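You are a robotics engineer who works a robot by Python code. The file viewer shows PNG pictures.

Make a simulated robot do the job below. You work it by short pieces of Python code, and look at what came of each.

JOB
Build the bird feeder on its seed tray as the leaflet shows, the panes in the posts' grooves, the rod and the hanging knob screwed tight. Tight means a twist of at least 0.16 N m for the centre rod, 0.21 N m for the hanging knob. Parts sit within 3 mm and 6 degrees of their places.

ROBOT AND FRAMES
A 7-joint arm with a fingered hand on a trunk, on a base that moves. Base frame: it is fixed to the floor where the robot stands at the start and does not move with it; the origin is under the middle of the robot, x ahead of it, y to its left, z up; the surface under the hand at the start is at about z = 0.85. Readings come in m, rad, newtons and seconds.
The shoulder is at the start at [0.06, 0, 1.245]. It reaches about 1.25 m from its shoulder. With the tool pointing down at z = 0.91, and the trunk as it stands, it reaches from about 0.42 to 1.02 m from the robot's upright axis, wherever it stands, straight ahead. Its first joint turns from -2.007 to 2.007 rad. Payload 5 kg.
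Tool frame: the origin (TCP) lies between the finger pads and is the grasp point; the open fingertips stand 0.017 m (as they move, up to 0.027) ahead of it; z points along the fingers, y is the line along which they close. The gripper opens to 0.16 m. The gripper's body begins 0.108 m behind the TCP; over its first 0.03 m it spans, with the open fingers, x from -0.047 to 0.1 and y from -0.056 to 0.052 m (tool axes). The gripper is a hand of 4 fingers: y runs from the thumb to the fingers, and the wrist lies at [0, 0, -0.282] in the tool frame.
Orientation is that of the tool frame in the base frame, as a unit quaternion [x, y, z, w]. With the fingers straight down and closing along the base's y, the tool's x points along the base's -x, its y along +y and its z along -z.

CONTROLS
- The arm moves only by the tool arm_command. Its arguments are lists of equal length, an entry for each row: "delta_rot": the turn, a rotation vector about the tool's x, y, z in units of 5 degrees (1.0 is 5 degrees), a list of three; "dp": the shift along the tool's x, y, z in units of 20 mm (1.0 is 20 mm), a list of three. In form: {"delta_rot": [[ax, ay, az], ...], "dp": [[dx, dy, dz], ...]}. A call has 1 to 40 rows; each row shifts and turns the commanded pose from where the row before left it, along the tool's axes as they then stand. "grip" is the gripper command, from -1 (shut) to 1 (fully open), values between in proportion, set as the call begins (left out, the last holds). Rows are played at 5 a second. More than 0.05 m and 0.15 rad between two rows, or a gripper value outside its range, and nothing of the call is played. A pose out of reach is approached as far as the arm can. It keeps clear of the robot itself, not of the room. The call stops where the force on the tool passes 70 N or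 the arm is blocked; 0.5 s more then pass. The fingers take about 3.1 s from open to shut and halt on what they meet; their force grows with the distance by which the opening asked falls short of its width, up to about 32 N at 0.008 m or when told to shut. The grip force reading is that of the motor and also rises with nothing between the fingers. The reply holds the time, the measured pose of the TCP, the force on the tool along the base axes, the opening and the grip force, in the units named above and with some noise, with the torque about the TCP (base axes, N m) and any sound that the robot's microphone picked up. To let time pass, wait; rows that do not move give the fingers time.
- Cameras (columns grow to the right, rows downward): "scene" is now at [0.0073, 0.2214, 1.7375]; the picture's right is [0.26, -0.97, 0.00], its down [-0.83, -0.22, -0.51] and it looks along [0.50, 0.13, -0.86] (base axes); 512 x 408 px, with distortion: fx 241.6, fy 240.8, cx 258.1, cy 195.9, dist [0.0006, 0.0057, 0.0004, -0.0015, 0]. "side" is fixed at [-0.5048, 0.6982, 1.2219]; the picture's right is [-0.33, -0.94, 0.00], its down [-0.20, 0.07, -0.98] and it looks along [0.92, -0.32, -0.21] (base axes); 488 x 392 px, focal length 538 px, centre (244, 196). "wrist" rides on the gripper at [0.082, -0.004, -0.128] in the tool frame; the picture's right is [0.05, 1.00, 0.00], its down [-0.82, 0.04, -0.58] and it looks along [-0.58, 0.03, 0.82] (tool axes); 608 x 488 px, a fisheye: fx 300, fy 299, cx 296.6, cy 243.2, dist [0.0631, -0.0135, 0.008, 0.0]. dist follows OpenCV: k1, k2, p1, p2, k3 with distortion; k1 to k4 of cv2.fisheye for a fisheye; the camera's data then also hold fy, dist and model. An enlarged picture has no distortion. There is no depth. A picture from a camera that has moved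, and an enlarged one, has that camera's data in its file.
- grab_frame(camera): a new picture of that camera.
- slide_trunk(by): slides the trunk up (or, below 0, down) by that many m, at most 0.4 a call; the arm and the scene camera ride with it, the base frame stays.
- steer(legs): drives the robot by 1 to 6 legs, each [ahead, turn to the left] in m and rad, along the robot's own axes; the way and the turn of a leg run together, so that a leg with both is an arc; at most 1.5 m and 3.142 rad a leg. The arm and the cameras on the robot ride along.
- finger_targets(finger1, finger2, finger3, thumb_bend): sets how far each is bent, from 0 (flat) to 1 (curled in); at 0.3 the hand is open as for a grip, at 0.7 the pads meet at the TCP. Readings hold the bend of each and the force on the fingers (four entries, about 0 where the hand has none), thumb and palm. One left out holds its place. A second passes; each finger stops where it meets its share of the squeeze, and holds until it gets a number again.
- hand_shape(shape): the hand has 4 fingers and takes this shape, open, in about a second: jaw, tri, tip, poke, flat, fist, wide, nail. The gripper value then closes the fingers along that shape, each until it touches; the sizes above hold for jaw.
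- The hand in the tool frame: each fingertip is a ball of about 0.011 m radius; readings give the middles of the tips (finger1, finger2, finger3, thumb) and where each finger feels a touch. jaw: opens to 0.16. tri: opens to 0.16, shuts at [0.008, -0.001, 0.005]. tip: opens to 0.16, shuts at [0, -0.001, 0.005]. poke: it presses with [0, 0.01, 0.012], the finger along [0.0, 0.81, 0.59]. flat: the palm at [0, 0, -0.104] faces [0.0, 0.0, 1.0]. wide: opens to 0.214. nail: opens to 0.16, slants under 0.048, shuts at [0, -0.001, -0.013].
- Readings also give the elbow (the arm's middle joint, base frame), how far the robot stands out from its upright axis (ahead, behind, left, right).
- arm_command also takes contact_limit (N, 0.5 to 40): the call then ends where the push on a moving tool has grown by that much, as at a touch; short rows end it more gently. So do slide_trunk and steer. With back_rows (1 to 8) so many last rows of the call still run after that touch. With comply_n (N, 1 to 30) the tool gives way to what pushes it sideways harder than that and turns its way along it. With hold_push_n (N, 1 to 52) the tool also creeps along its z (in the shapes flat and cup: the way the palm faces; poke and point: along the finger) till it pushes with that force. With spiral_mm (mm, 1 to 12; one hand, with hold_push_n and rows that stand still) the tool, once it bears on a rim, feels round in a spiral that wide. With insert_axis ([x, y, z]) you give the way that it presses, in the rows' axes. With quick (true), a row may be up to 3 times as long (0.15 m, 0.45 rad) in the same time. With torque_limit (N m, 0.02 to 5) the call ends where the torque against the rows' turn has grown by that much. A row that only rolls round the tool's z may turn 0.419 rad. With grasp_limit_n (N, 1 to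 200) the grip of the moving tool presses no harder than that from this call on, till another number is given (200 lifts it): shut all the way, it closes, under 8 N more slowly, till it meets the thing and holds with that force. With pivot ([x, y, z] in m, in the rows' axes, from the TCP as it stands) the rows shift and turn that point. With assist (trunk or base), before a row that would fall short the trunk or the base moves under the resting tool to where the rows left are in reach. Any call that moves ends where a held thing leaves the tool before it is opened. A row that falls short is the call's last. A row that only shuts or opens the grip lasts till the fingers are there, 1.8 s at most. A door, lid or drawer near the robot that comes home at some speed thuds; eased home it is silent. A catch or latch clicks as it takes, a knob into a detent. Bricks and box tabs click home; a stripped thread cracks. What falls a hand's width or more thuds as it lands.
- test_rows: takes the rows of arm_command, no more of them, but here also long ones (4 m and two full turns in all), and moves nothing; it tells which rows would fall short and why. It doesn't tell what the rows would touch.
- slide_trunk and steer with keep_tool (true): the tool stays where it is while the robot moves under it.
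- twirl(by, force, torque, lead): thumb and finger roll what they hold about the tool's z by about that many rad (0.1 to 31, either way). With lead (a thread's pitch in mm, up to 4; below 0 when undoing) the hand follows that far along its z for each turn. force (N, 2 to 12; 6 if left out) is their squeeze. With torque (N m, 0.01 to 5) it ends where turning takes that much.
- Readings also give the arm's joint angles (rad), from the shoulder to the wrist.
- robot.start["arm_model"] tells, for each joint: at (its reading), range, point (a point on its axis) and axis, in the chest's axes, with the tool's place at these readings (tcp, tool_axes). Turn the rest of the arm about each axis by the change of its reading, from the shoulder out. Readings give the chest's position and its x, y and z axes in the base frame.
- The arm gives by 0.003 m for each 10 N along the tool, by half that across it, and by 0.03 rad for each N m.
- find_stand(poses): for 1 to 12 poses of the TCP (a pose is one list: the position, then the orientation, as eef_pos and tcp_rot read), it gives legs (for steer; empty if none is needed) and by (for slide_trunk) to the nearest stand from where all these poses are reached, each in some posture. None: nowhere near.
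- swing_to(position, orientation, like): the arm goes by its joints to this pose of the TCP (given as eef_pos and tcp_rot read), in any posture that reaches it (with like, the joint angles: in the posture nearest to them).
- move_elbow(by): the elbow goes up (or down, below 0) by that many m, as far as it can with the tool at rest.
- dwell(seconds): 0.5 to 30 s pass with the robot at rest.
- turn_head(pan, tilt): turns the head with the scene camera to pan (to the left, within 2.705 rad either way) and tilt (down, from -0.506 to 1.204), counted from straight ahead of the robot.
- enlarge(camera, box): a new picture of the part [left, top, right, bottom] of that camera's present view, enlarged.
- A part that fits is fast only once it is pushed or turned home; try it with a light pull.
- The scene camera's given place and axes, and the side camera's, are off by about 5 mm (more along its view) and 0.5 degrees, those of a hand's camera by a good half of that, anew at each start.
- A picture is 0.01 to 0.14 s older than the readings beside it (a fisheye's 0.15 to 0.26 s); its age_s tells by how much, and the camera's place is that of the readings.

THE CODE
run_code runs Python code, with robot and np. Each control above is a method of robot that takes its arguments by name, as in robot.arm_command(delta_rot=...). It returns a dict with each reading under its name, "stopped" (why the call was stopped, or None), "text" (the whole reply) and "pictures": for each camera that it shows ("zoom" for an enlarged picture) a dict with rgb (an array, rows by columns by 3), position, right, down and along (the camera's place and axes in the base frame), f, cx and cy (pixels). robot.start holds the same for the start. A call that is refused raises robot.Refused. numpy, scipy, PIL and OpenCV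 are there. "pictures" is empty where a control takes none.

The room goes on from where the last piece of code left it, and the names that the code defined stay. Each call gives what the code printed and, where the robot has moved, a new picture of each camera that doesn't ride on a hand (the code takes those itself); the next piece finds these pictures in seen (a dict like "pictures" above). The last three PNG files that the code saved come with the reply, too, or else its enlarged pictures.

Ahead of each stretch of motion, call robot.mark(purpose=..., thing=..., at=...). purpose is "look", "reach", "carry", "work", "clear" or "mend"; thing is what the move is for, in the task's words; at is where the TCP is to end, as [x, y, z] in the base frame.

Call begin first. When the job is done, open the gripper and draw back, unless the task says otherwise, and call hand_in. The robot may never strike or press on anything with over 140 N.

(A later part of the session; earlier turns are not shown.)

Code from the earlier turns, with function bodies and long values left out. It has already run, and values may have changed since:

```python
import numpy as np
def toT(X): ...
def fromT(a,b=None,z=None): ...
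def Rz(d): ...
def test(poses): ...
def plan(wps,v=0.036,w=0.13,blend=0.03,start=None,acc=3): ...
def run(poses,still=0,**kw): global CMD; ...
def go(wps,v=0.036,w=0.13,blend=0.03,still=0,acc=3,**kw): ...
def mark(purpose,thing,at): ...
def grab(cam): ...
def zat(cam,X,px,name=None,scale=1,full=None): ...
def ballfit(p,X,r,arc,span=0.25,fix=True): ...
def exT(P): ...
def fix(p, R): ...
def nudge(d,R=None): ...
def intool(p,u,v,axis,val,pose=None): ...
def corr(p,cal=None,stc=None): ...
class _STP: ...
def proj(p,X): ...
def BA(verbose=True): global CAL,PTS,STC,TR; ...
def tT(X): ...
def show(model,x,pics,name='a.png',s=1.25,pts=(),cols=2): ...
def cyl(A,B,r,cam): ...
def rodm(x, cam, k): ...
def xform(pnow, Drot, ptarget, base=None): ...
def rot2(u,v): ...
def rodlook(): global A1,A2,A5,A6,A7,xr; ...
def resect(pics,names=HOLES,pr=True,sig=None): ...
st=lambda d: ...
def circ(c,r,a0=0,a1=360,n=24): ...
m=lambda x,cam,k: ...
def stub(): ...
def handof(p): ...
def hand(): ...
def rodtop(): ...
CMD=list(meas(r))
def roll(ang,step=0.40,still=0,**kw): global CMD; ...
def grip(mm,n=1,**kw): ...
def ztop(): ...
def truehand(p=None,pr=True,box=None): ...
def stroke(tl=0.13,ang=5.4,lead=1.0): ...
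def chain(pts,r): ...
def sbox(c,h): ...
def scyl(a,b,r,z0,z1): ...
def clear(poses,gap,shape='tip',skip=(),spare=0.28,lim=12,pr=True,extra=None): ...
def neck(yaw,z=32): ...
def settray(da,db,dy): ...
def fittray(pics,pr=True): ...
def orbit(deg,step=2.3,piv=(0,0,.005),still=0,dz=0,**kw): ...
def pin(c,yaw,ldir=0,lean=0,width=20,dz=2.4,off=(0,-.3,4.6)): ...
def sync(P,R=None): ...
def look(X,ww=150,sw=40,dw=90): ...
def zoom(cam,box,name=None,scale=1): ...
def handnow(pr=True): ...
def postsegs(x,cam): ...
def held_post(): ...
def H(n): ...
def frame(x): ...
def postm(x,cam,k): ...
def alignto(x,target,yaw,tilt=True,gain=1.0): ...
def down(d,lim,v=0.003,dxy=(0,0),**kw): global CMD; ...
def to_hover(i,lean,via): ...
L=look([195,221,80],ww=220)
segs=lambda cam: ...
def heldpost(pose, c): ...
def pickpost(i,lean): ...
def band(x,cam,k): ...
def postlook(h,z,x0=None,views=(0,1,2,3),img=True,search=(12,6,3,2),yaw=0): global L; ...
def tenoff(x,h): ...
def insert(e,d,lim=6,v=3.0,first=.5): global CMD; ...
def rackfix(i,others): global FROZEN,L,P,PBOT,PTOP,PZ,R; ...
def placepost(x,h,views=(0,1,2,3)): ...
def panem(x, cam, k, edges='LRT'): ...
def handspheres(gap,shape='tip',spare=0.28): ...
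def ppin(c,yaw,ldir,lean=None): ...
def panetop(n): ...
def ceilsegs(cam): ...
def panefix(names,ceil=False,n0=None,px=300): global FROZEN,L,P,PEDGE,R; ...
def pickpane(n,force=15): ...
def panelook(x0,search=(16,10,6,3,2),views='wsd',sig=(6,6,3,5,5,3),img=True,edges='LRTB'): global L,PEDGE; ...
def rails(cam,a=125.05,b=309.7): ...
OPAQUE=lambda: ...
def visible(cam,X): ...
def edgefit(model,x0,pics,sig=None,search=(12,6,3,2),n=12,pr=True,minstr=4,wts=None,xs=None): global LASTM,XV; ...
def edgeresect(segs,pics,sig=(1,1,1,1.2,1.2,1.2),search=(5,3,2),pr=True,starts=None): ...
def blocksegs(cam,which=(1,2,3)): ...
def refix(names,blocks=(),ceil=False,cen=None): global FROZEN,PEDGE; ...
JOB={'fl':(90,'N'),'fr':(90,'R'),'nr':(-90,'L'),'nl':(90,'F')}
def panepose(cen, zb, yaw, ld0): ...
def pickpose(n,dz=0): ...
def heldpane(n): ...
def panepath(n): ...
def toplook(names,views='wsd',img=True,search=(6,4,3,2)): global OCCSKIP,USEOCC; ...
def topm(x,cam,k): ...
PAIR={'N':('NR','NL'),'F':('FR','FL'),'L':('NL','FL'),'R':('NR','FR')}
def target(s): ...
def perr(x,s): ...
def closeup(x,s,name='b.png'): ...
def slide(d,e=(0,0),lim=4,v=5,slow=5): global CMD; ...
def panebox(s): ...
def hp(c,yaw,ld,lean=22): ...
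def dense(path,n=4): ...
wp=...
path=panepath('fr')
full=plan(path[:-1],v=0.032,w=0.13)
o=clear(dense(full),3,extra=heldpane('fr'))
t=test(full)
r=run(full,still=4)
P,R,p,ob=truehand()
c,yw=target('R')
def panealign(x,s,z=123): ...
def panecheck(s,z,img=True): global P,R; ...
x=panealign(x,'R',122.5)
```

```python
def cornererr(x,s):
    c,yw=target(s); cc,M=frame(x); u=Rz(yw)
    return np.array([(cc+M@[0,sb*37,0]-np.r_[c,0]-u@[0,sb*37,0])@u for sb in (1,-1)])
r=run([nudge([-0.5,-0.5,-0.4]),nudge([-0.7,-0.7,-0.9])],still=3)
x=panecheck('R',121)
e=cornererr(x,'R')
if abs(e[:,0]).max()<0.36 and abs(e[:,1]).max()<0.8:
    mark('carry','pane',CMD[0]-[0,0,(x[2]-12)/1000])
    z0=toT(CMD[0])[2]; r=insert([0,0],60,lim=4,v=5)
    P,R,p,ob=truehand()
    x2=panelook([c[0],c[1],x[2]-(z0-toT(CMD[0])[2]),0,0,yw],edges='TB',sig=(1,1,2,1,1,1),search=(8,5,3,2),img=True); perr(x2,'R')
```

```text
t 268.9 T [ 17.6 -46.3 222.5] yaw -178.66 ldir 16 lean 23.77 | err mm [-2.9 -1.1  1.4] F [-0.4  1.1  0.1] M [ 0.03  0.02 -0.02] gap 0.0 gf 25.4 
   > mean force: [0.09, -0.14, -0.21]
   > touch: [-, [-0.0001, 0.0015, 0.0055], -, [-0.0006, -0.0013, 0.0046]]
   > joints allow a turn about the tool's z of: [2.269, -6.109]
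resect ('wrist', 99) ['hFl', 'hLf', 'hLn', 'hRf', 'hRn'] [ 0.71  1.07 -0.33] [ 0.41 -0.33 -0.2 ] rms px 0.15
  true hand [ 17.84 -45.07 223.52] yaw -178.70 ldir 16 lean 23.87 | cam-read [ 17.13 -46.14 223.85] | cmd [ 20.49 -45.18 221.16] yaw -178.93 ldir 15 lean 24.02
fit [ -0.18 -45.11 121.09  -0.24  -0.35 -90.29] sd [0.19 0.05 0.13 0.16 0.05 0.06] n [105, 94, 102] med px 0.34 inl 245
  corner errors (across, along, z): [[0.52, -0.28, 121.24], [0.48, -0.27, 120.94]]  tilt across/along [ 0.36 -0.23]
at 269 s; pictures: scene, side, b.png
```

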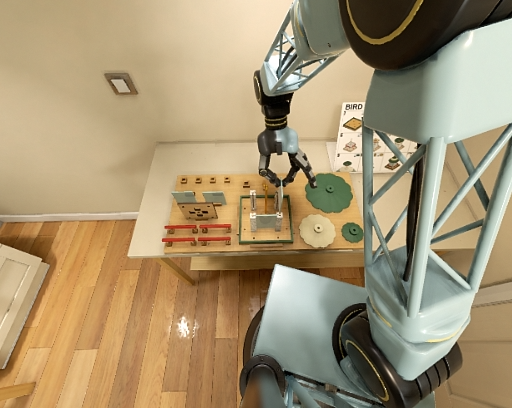

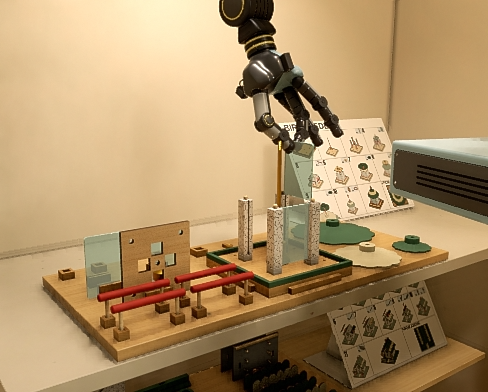

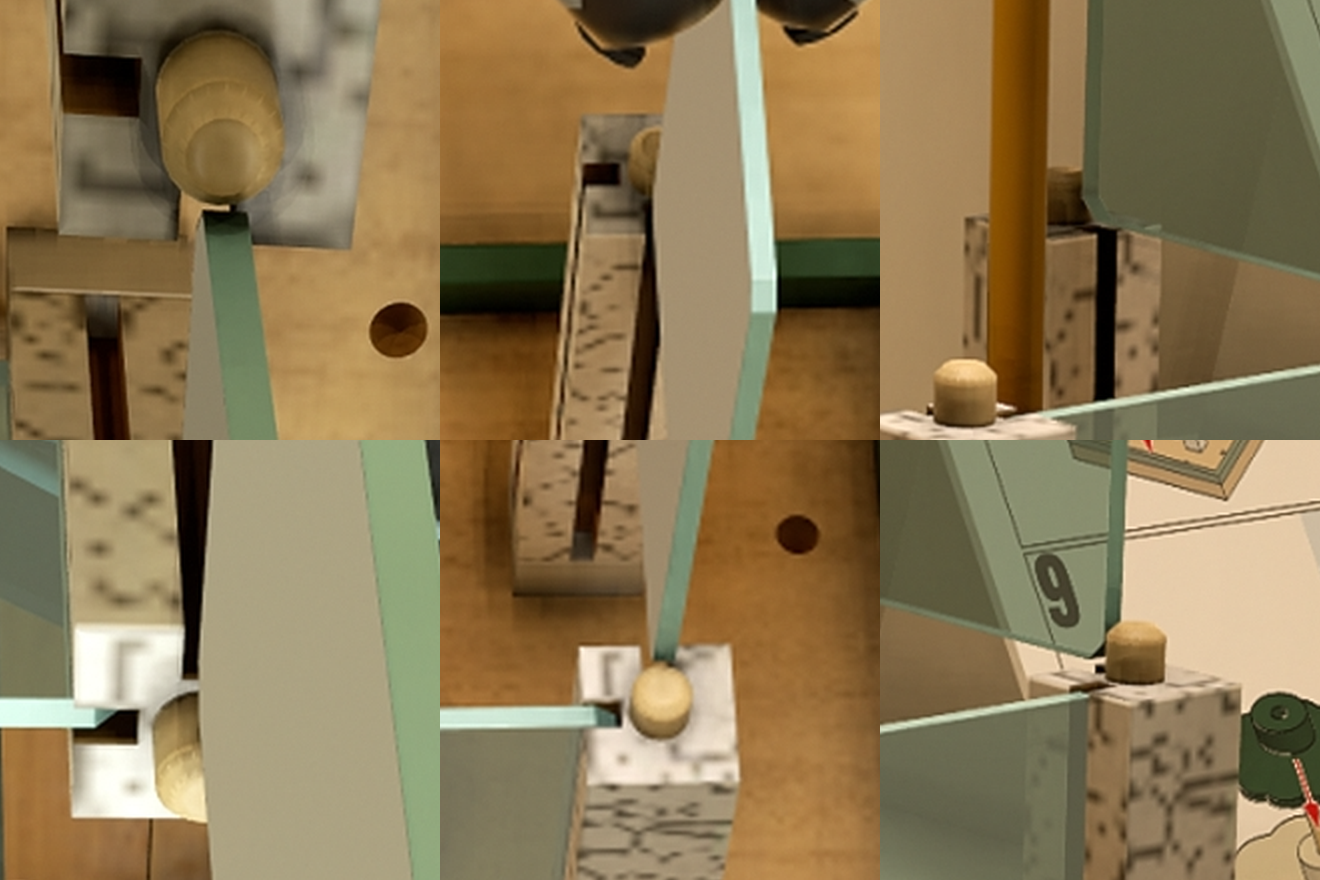

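```python
mark('carry','pane',CMD[0]-[0,0,(x[2]-12)/1000])
z0=toT(CMD[0])[2]; r=insert([-0.1,-0.4],60,lim=4,v=5,first=.4)
P,R,p,ob=truehand()
if r['stopped']: x=panecheck('R',120)
else:
    x2=panelook([c[0],c[1],x[2]-(z0-toT(CMD[0])[2]),0,0,yw],edges='TB',sig=(1,1,2,1,1,1),search=(8,5,3,2),img=True); perr(x2,'R')
```

```text
t 272.5 T [ 19.  -45.4 161.6] yaw -178.66 ldir 15 lean 23.93 | err mm [-1.6 -0.7  0.5] F [-0.4 -0.1 -1.1] M [0.   0.01 0.01] gap 0.0 gf 25.0 
   > touch: [-, [0.0004, 0.0022, 0.0039], -, [0.0001, -0.0003, 0.0038]]
   > joints allow a turn about the tool's z of: [2.269, -6.109]
   went down 60.9
resect ('wrist', 100) ['hFl', 'hLf', 'hRf'] [0.05 0.28 0.44] [ 0.17 -0.04 -0.09] rms px 0.17
  true hand [ 18.2 -44.6 163.1] yaw -178.69 ldir 16 lean 23.84 | cam-read [ 18.15 -44.88 162.66] | cmd [ 20.59 -44.78 161.16] yaw -178.93 ldir 15 lean 24.02
fit [  0.1  -44.4   60.5   -0.05  -0.49 -90.34] sd [1.   0.09 0.11 0.3  0.05 0.13] n [34, 36, 30] med px 0.10 inl 95
  corner errors (across, along, z): [[-0.15, 0.0, 60.53], [-0.25, 0.0, 60.47]]  tilt across/along [ 0.49 -0.05]
at 273 s; pictures: scene, side, a.png
```

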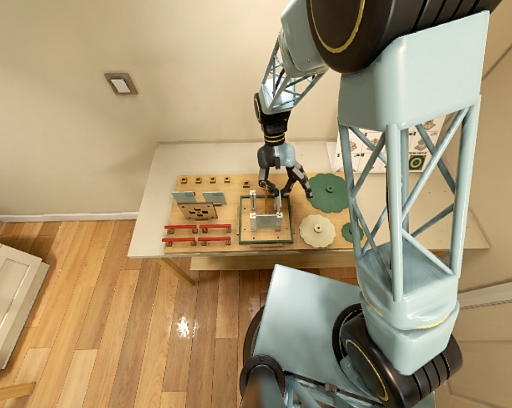

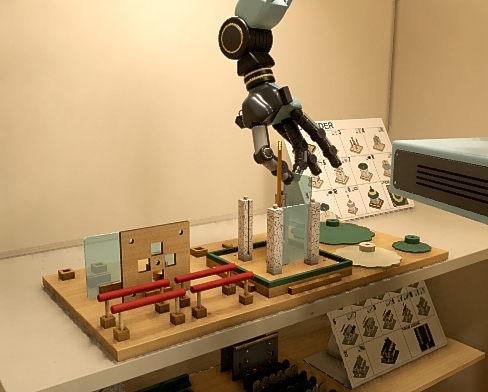

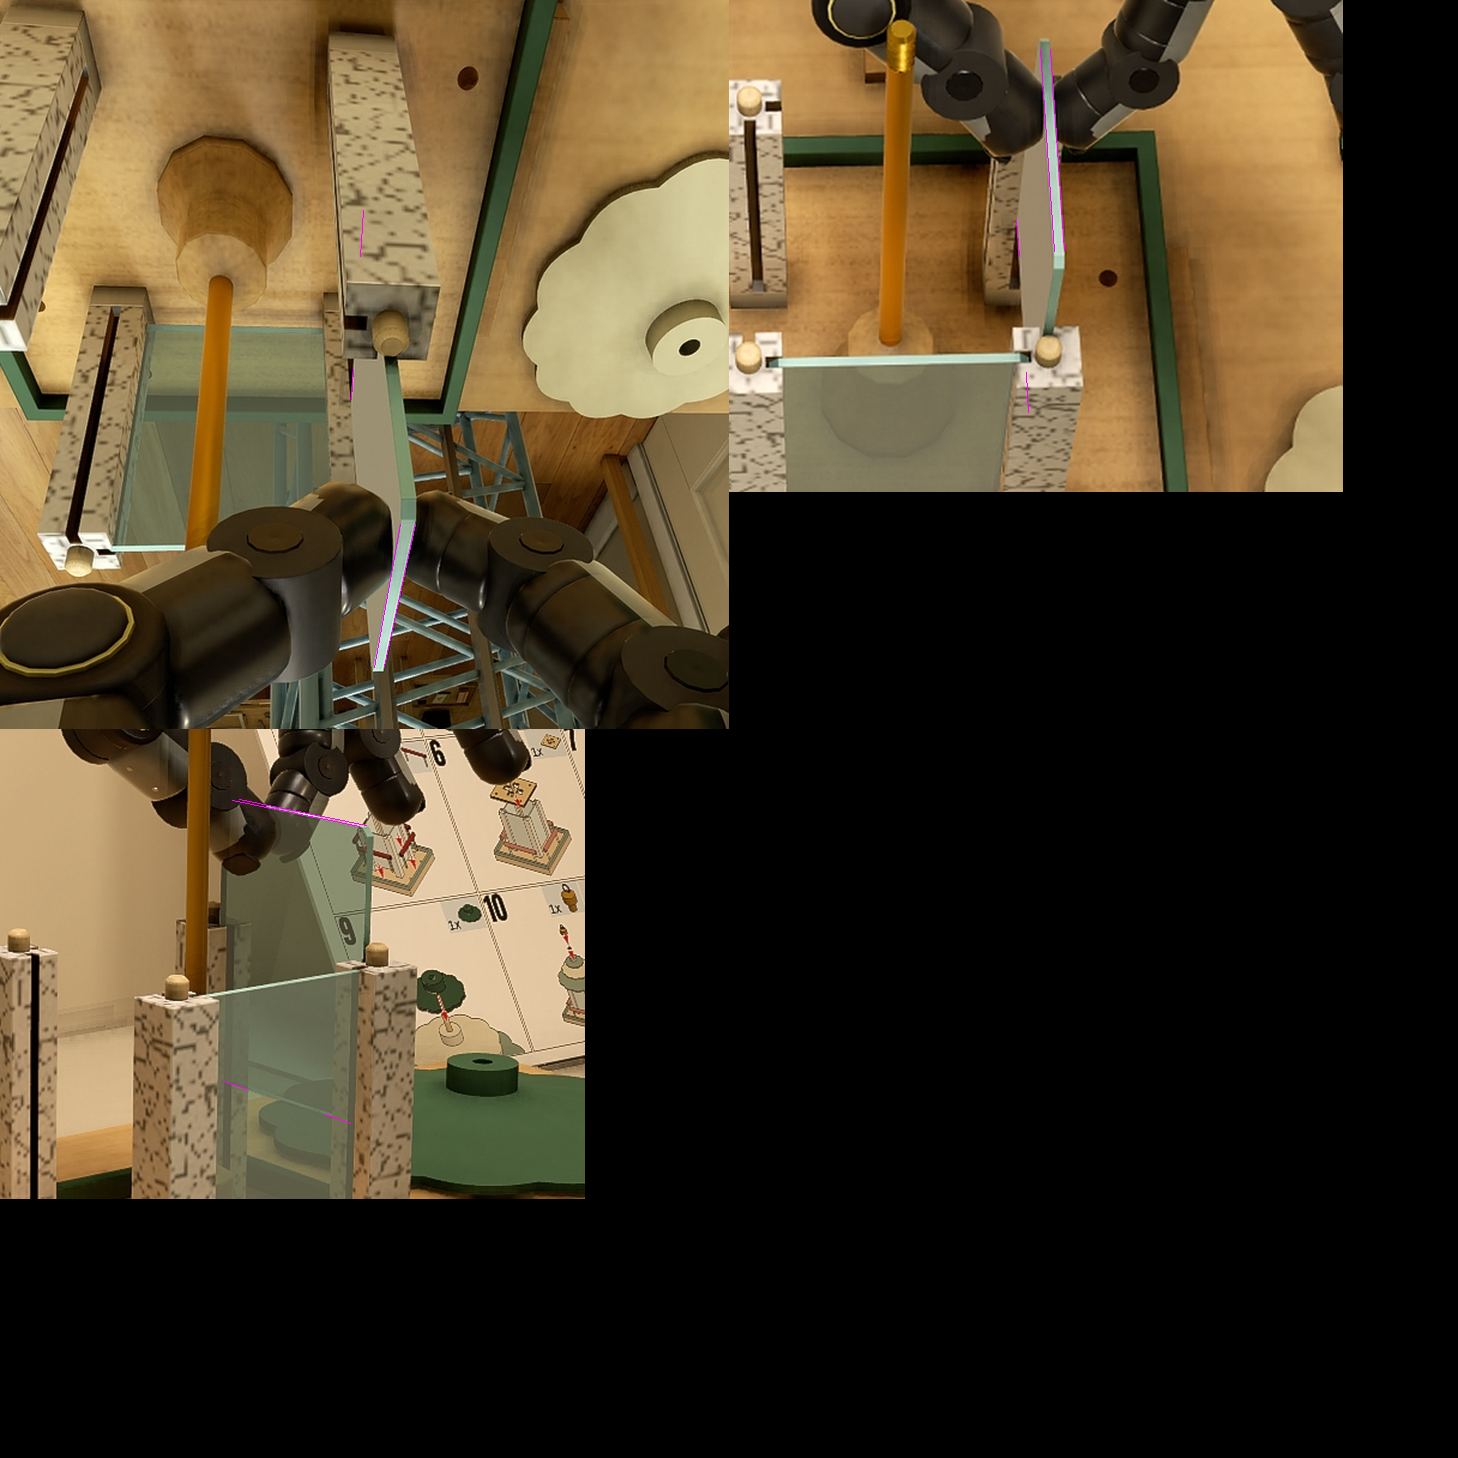

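```python
def seat(s,x2,e):
    z0=toT(CMD[0])[2]; c,yw=target(s); r=slide(x2[2]-12+2,e=e,lim=4)
    x=panelook([c[0],c[1],12,0,0,yw],edges='TB',views='sd',sig=(.5,.5,2,.5,.5,.5),search=(8,5,3,2),img=True); perr(x,s)
    if r['stopped']: CMD[0]=CMD[0]+np.array([0,0,(z0-(x2[2]-x[2])-toT(CMD[0])[2])/1000])
    return x
x=seat('R',x2,(0.5,-0.3)); panebox('R')
wp=[nudge([3,-1,46]),hp([80,-45,175],-175,0,20),hp([105,60,170],-130,-45,14),hp([80,165,142],-95,-85),pickpose('nr',28)]
path=plan(wp,v=0.036,w=0.135,blend=.022); print(len(path)); o=clear(dense(path),14); t=test(path); print(t)
```

```text
t 275.7 T [ 18.3 -45.6 113.3] yaw -178.64 ldir 16 lean 23.90 | err mm [0. 0. 0.] F [-1.  -0.3  1.6] M [0.   0.01 0.  ] gap 0.0 gf 25.3 STOP: stopped in row 13: the force on the tool changed by as much as was asked; the commanded pose now lies on the row's line, as far along as the tool got
   > touch: [-, [-0.0002, 0.0025, 0.0052], -, [0.0005, -0.0009, 0.0044]]
   > joints allow a turn about the tool's z of: [2.269, -5.934]
   > stopped in row 13: the force on the tool changed by as much as was asked; the commanded pose now lies on the row's line, as far along as the tool got
   went down 48.3
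fit [  0.1  -44.36  11.77  -0.01  -0.32 -90.28] sd [0.5  0.15 0.15 0.39 0.09 0.21] n [36, 16] med px 0.12 inl 51
  corner errors (across, along, z): [[-0.23, 0.0, 11.78], [-0.26, 0.0, 11.77]]  tilt across/along [ 0.32 -0.01]
18
clear: [('th', 'postFR', 5.1, 5), ('th', 'paneR', 5.2, 3), ('f2', 'paneR', 5.5, 0), ('f2', 'postFR', 6.1, 4), ('th', 'rod', 10.1, 0), ('th', 'rackpanenr', 10.7, 71)]
every row is in reach
fingertips at the last pose, as now bent (base frame): [[0.506, 0.555, 1.017], [0.431, 0.508, 0.995], [0.522, 0.502, 0.995], [0.413, 0.502, 0.996]]
at 276 s; pictures: scene, side, a.png
```

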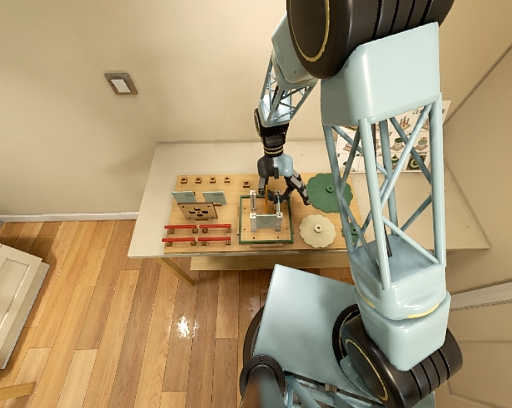

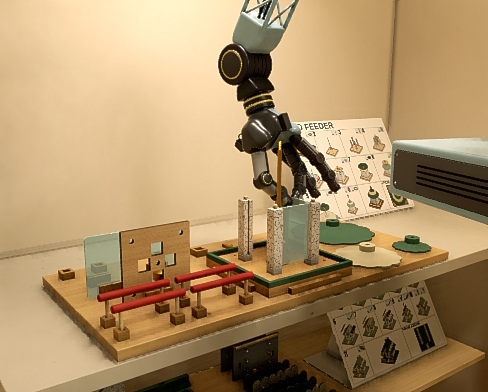

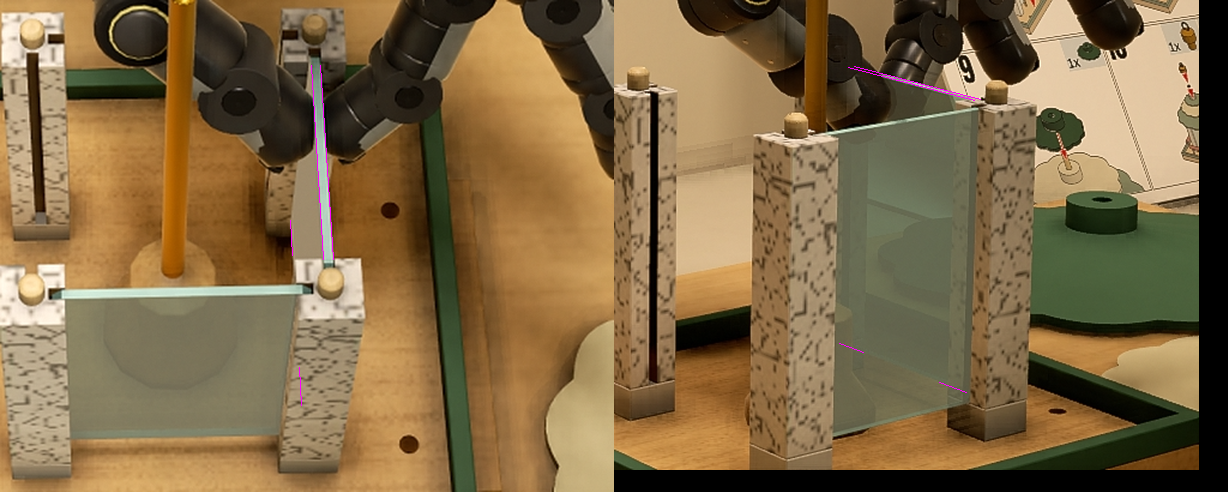

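```python
mark('clear','pane',wp[0][0]); r=grip(14)
mark('reach','pane',pickpose('nr')[0]); r=run(path,still=4)
panefix(['nr','nl'],ceil=True)
```

```text
t 277.2 T [ 18.7 -46.5 113.5] yaw -178.64 ldir 16 lean 23.90 | err mm [-1.4 -2.   1.1] F [-0.3  0.2  0.1] M [0.03 0.03 0.01] gap 15.5 gf 0.1 
   > mean force: [-0.02, 0.0, 0.87]
   > joints allow a turn about the tool's z of: [2.269, -5.934]
t 281.8 T [ 72.1 174.9 112.4] yaw -90.94 ldir -106 lean 22.59 | err mm [-1.2 -0.3  0.5] F [ 0.5 -0.9 -0.2] M [ 0.02 -0.01  0.05] gap 15.3 gf 0.1 
   > mean force: [-0.03, 0.23, -0.5]
   > joints allow a turn about the tool's z of: [3.665, -4.712]
fit [ 2.48 -0.03 -0.74  0.34  1.15  1.02] sd [0.09 0.09 0.25 1.16 0.99 0.86] n [148] med px 0.25 inl 118
  true hand [ 73.34 174.95 112.56] yaw -90.85 ldir -106 lean 22.59 | cam-read [ 70.86 174.97 113.29] | cmd [ 73.35 175.24 111.96] yaw -91.16 ldir -106 lean 22.75
at 282 s; pictures: scene, side, a.png
```

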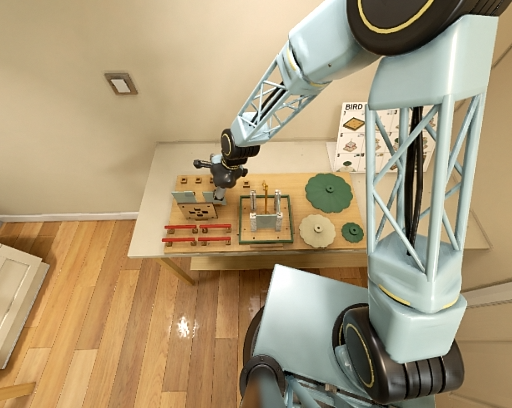

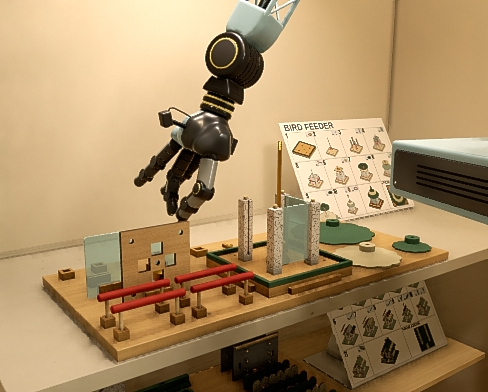

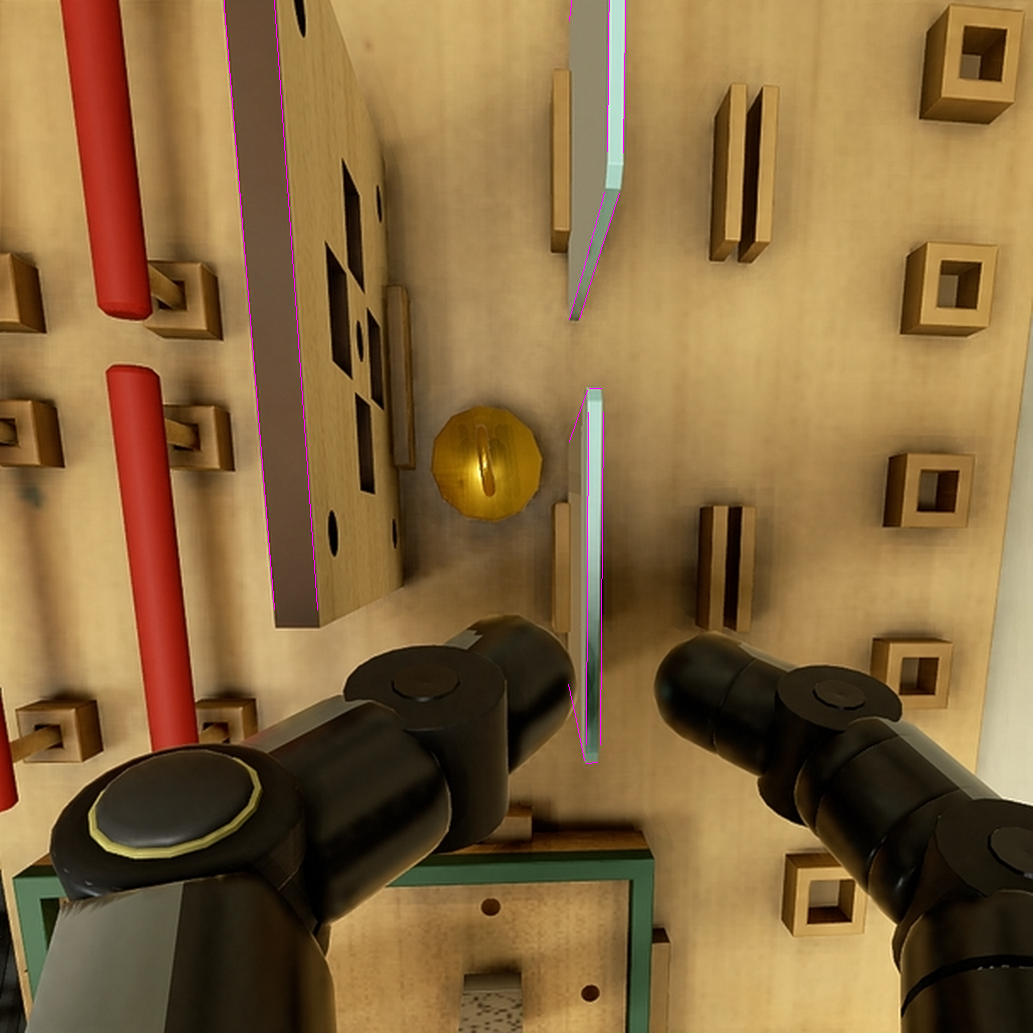

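```python
KN1=L[0]; KN2=zat('wrist',fromT(46.5,223.6,15),70)
def carrypane(n):
    global P,R,c,yw
    s=JOB[n][1]; r=pickpane(n,25)
    assert r['gripper_force']>20
    path=panepath(n); full=plan(path[:-1],v=0.032,w=0.13)
    o=clear(dense(full),3,extra=heldpane(n)); t=test(full); print(len(full),t)
    assert o[0][1][0]>2 and t.startswith('every')
    mark('carry','pane',path[-1][0]); r=run(full,still=4)
    P,R,p,ob=truehand(); toplook(PAIR[s]); c,yw=target(s); print(c,yw)
    x=panelook([c[0],c[1],138,0,0,yw],edges='LRTB',sig=(4,4,3,2,2,2)); perr(x,s); return x
x=carrypane('nr')
```

```text
t 283.3 T [ 71.8 175.3  84.7] yaw -91.44 ldir -106 lean 22.99 | err mm [-1.5  0.1  0.8] F [0.1 0.8 0. ] M [-0.01 -0.01  0.  ] gap 15.3 gf 0.0 
   > joints allow a turn about the tool's z of: [3.665, -4.712]
t 284.8 T [ 71.6 175.4  84.6] yaw -91.44 ldir -106 lean 22.99 | err mm [-1.8  0.2  0.7] F [-0.1 -1.6  0.1] M [ 0.03  0.   -0.01] gap 0.1 gf 24.9 
   > mean force: [0.19, 0.02, 0.06]
   > touch: [-, [0.0003, 0.0026, 0.0053], -, [0.0011, -0.0001, 0.003]]
   > joints allow a turn about the tool's z of: [3.665, -4.712]
clear: [('held', 'board', 2.5, 0), ('held', 'knob', 9.3, 0), ('held', 'postFL', 10.8, 75), ('held', 'postNL', 10.8, 75)]
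19 every row is in reach
fingertips at the last pose, as now bent (base frame): [[0.356, 0.465, 1.155], [0.403, 0.373, 1.124], [0.409, 0.478, 1.131], [0.409, 0.354, 1.124]]
t 289.6 T [ 16.7  43.3 241.2] yaw -1.29 ldir -16 lean 22.55 | err mm [-3.  -1.4  1. ] F [-0.1 -0.5 -0.4] M [-0.01 -0.01 -0.05] gap 0.1 gf 24.6 
   > mean force: [0.4, -0.08, -0.05]
   > touch: [-, [0.0003, 0.0034, 0.0039], -, [0.0001, 0.0, 0.0041]]
   > joints allow a turn about the tool's z of: [4.363, -3.142]
resect ('wrist', 106) ['hNl', 'hNr'] [-0.11  0.17 -0.01] [ 0.1   0.07 -0.11] rms px 0.12
  true hand [ 18.28  44.68 239.59] yaw -1.05 ldir -16 lean 22.56 | cam-read [ 18.39  44.51 239.6 ] | cmd [ 19.72  44.72 240.26] yaw -1.16 ldir -16 lean 22.75
fit [-44.87  45.63  -0.09] sd [0.05 0.03 0.22] n [48, 64, 13] med px 0.32 inl 85
fit [45.59 44.8  -0.6 ] sd [0.11 0.05 0.35] n [0, 66, 28] med px 0.35 inl 75
[ 0.3593 45.2163] -90.52837088362969
fit [  2.24  45.5  138.14  -1.54   0.55 -89.73] sd [0.15 0.07 0.08 0.14 0.05 0.06] n [71, 108, 106] med px 0.32 inl 242
  corner errors (across, along, z): [[-0.82, 1.86, 139.13], [0.22, 1.9, 137.15]]  tilt across/along [-0.53 -1.55]
at 290 s; pictures: scene, side, b.png, a.png
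```

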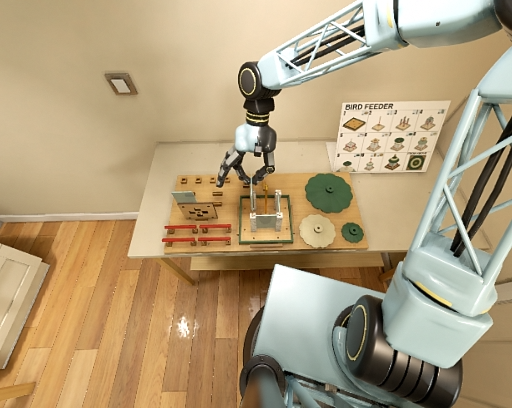

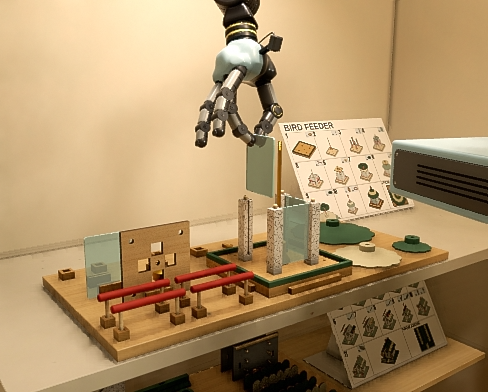

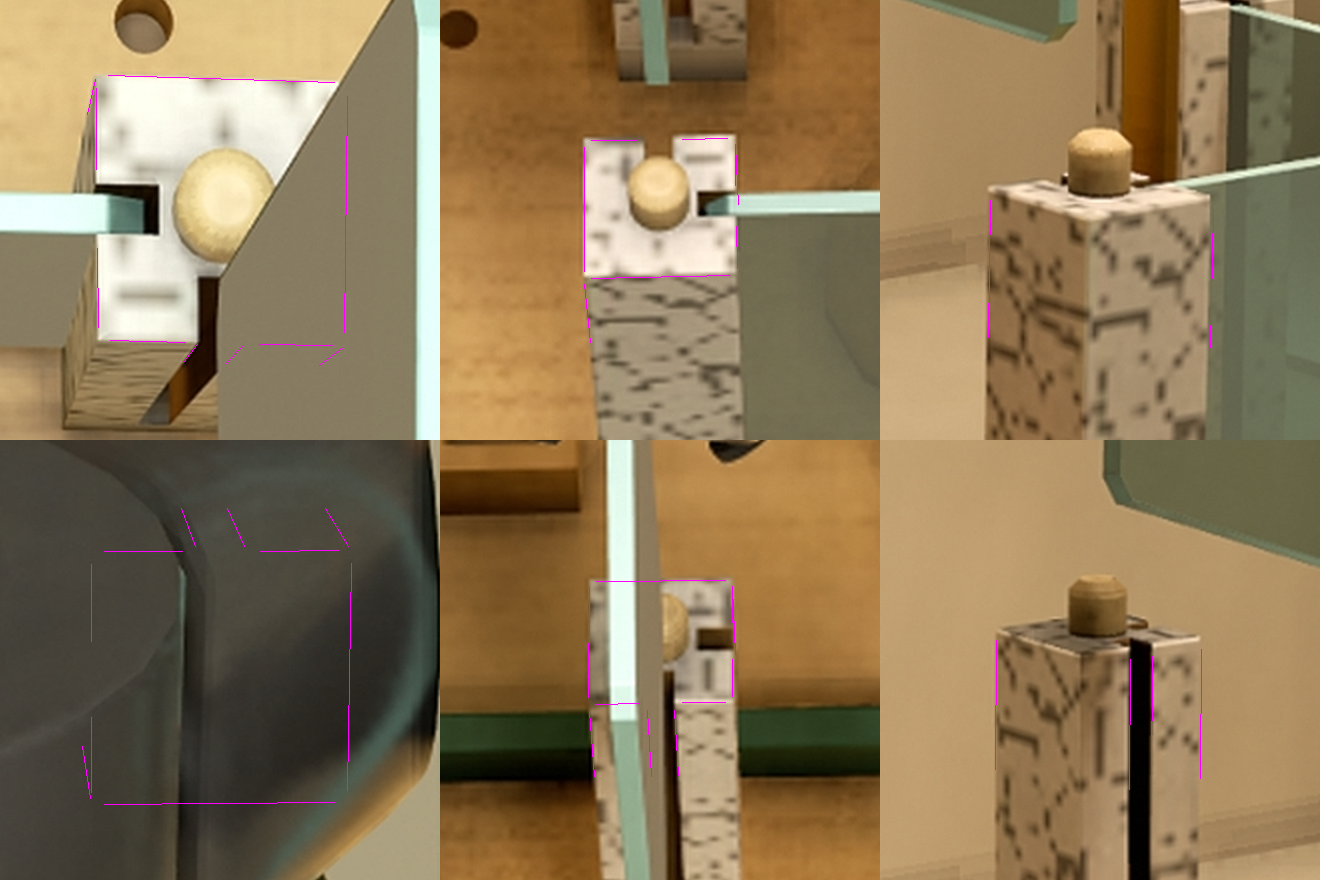

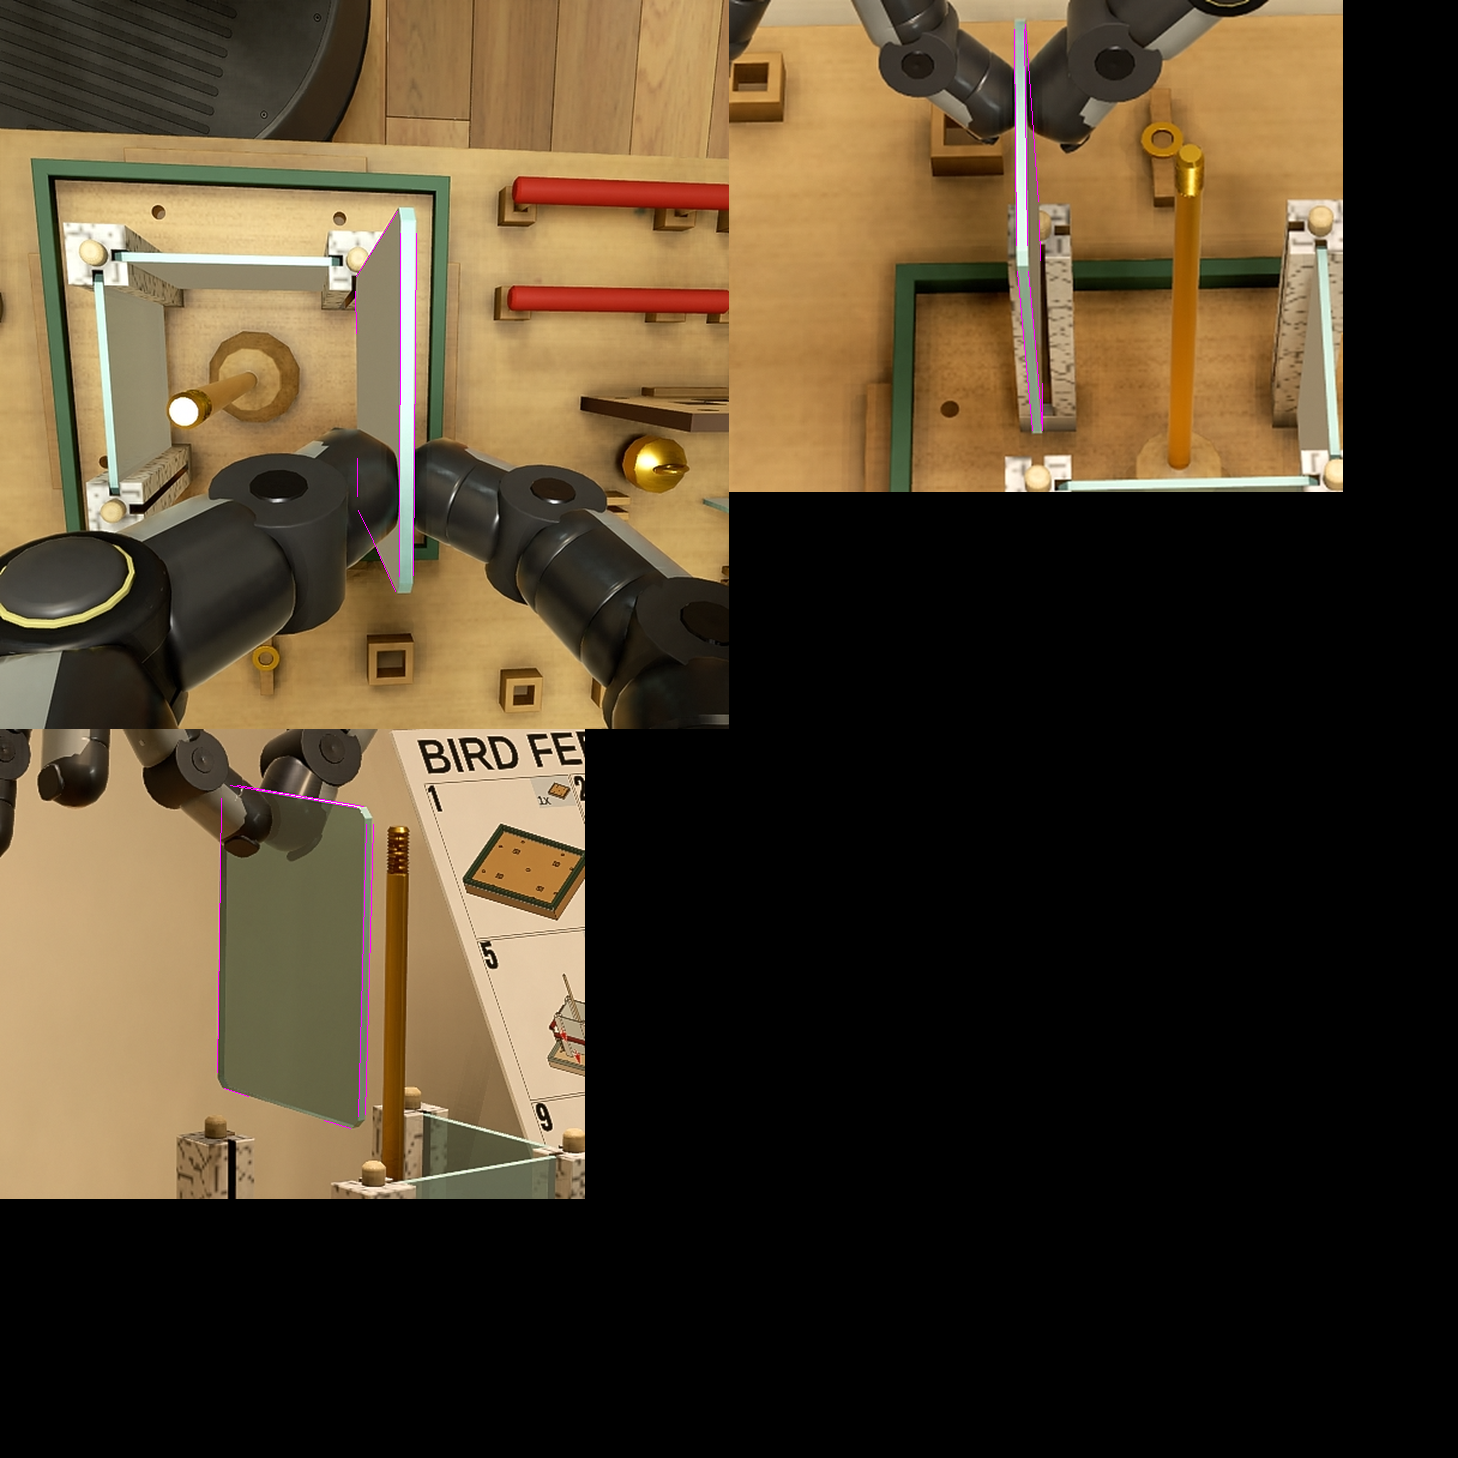

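```python
x=panealign(x,'L',122.7)
```

```text
t 291.5 T [ 18.3  42.5 225.7] yaw -1.94 ldir -17 lean 24.46 | err mm [-2.2 -0.7  1.4] F [ 0.2  0.  -0.5] M [ 0.    0.   -0.05] gap 0.1 gf 25.3 
   > mean force: [-0.08, 0.2, -0.43]
   > touch: [-, [0.0, 0.0026, 0.0035], -, [0.0, 0.0, 0.0037]]
   > joints allow a turn about the tool's z of: [4.363, -3.142]
resect ('wrist', 107) ['hNr'] [ 0.18  0.29 -0.09] [ 0.18 -0.13 -0.03] rms px 0.13
  true hand [ 19.16  43.24 223.98] yaw -1.96 ldir -17 lean 24.44 | cam-read [ 18.98  42.94 224.07] | cmd [ 20.55  43.18 224.3 ] yaw -1.93 ldir -17 lean 24.39
fit [  0.13  45.27 123.26   0.25   0.01 -90.54] sd [0.21 0.06 0.13 0.22 0.04 0.06] n [71, 103, 102] med px 0.29 inl 206
  corner errors (across, along, z): [[-0.04, -0.23, 123.1], [-0.06, -0.23, 123.43]]  tilt across/along [-0.02  0.25]
at 292 s; pictures: scene, side, b.png
```

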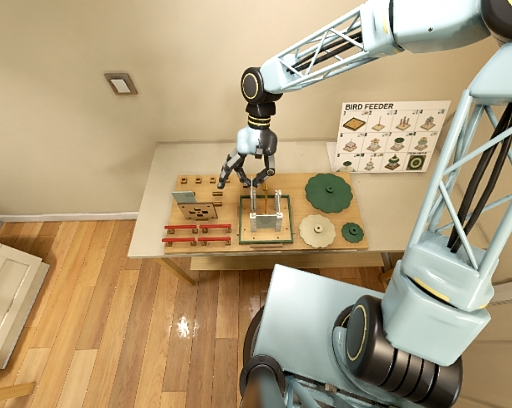

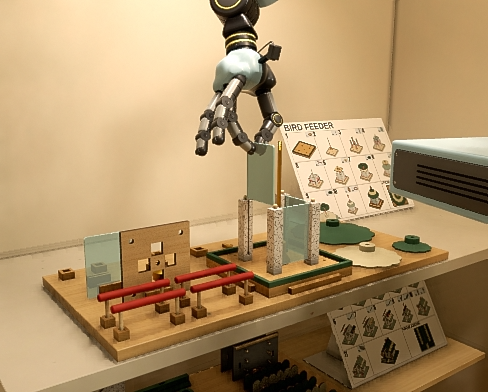

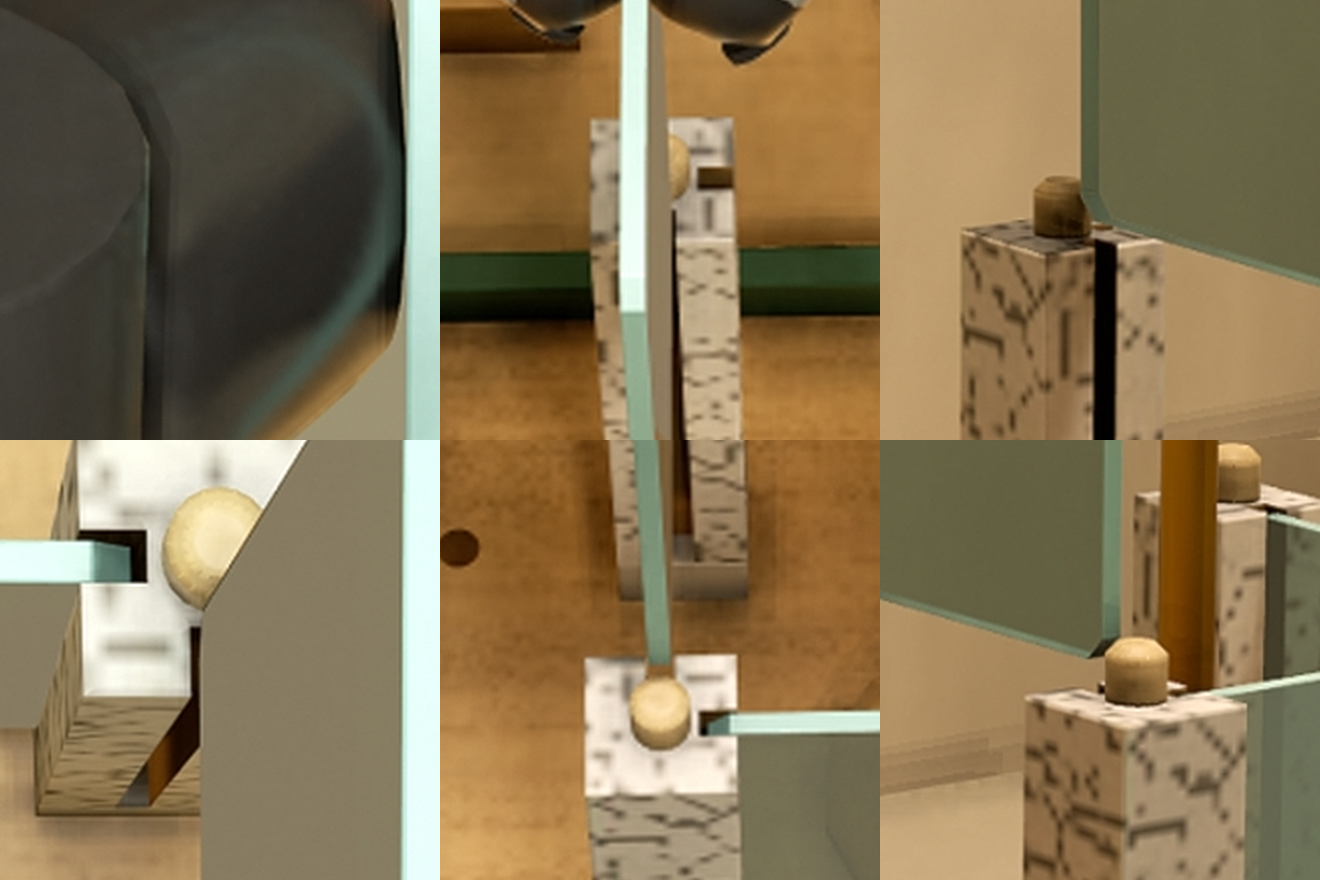

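```python
def enter(x,s,e=(0,0)):
    global P,R
    c,yw=target(s); mark('carry','pane',CMD[0]-[0,0,(x[2]-12)/1000])
    z0=toT(CMD[0])[2]; r=insert(e,60,lim=4,v=5,first=.4)
    if r['stopped']: panecheck(s,120); return None
    P,R,p,ob=truehand()
    x2=panelook([c[0],c[1],x[2]-(z0-toT(CMD[0])[2]),0,0,yw],edges='TB',sig=(1,1,2,1,1,1),search=(8,5,3,2),img=True); perr(x2,s); return x2
clear([nudge([0,0,-z]) for z in (40,80,112)],3)
x2=enter(x,'L')
```

```text
clear: [('f2', 'postFL', 3.5, 2), ('th', 'postFL', 4.5, 2), ('th', 'rod', 10.9, 2)]
t 295.1 T [ 18.5  42.4 164.4] yaw -1.94 ldir -17 lean 24.46 | err mm [-2.  -0.8  0.1] F [-0.6 -0.2  0.3] M [ 0.03 -0.01  0.01] gap 0.5 gf 25.2 
   > touch: [-, [0.0001, 0.003, 0.0039], -, [-0.001, 0.0003, 0.0039]]
   > joints allow a turn about the tool's z of: [5.236, -2.967]
   went down 61.3
resect ('wrist', 108) ['hLn', 'hNr'] [0.02 0.69 0.32] [ 0.21  0.07 -0.26] rms px 0.36
  true hand [ 18.72  43.39 163.42] yaw -1.86 ldir -17 lean 24.43 | cam-read [ 18.7  42.7 163.1] | cmd [ 20.55  43.18 164.3 ] yaw -1.93 ldir -17 lean 24.39
fit [  0.36  45.35  63.2    0.03  -0.1  -90.67] sd [1.   0.12 0.1  0.24 0.07 0.14] n [36, 29, 35] med px 0.29 inl 87
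  corner errors (across, along, z): [[-0.04, -0.0, 63.18], [-0.23, 0.0, 63.21]]  tilt across/along [0.1  0.03]
at 295 s; pictures: scene, side, a.png
```

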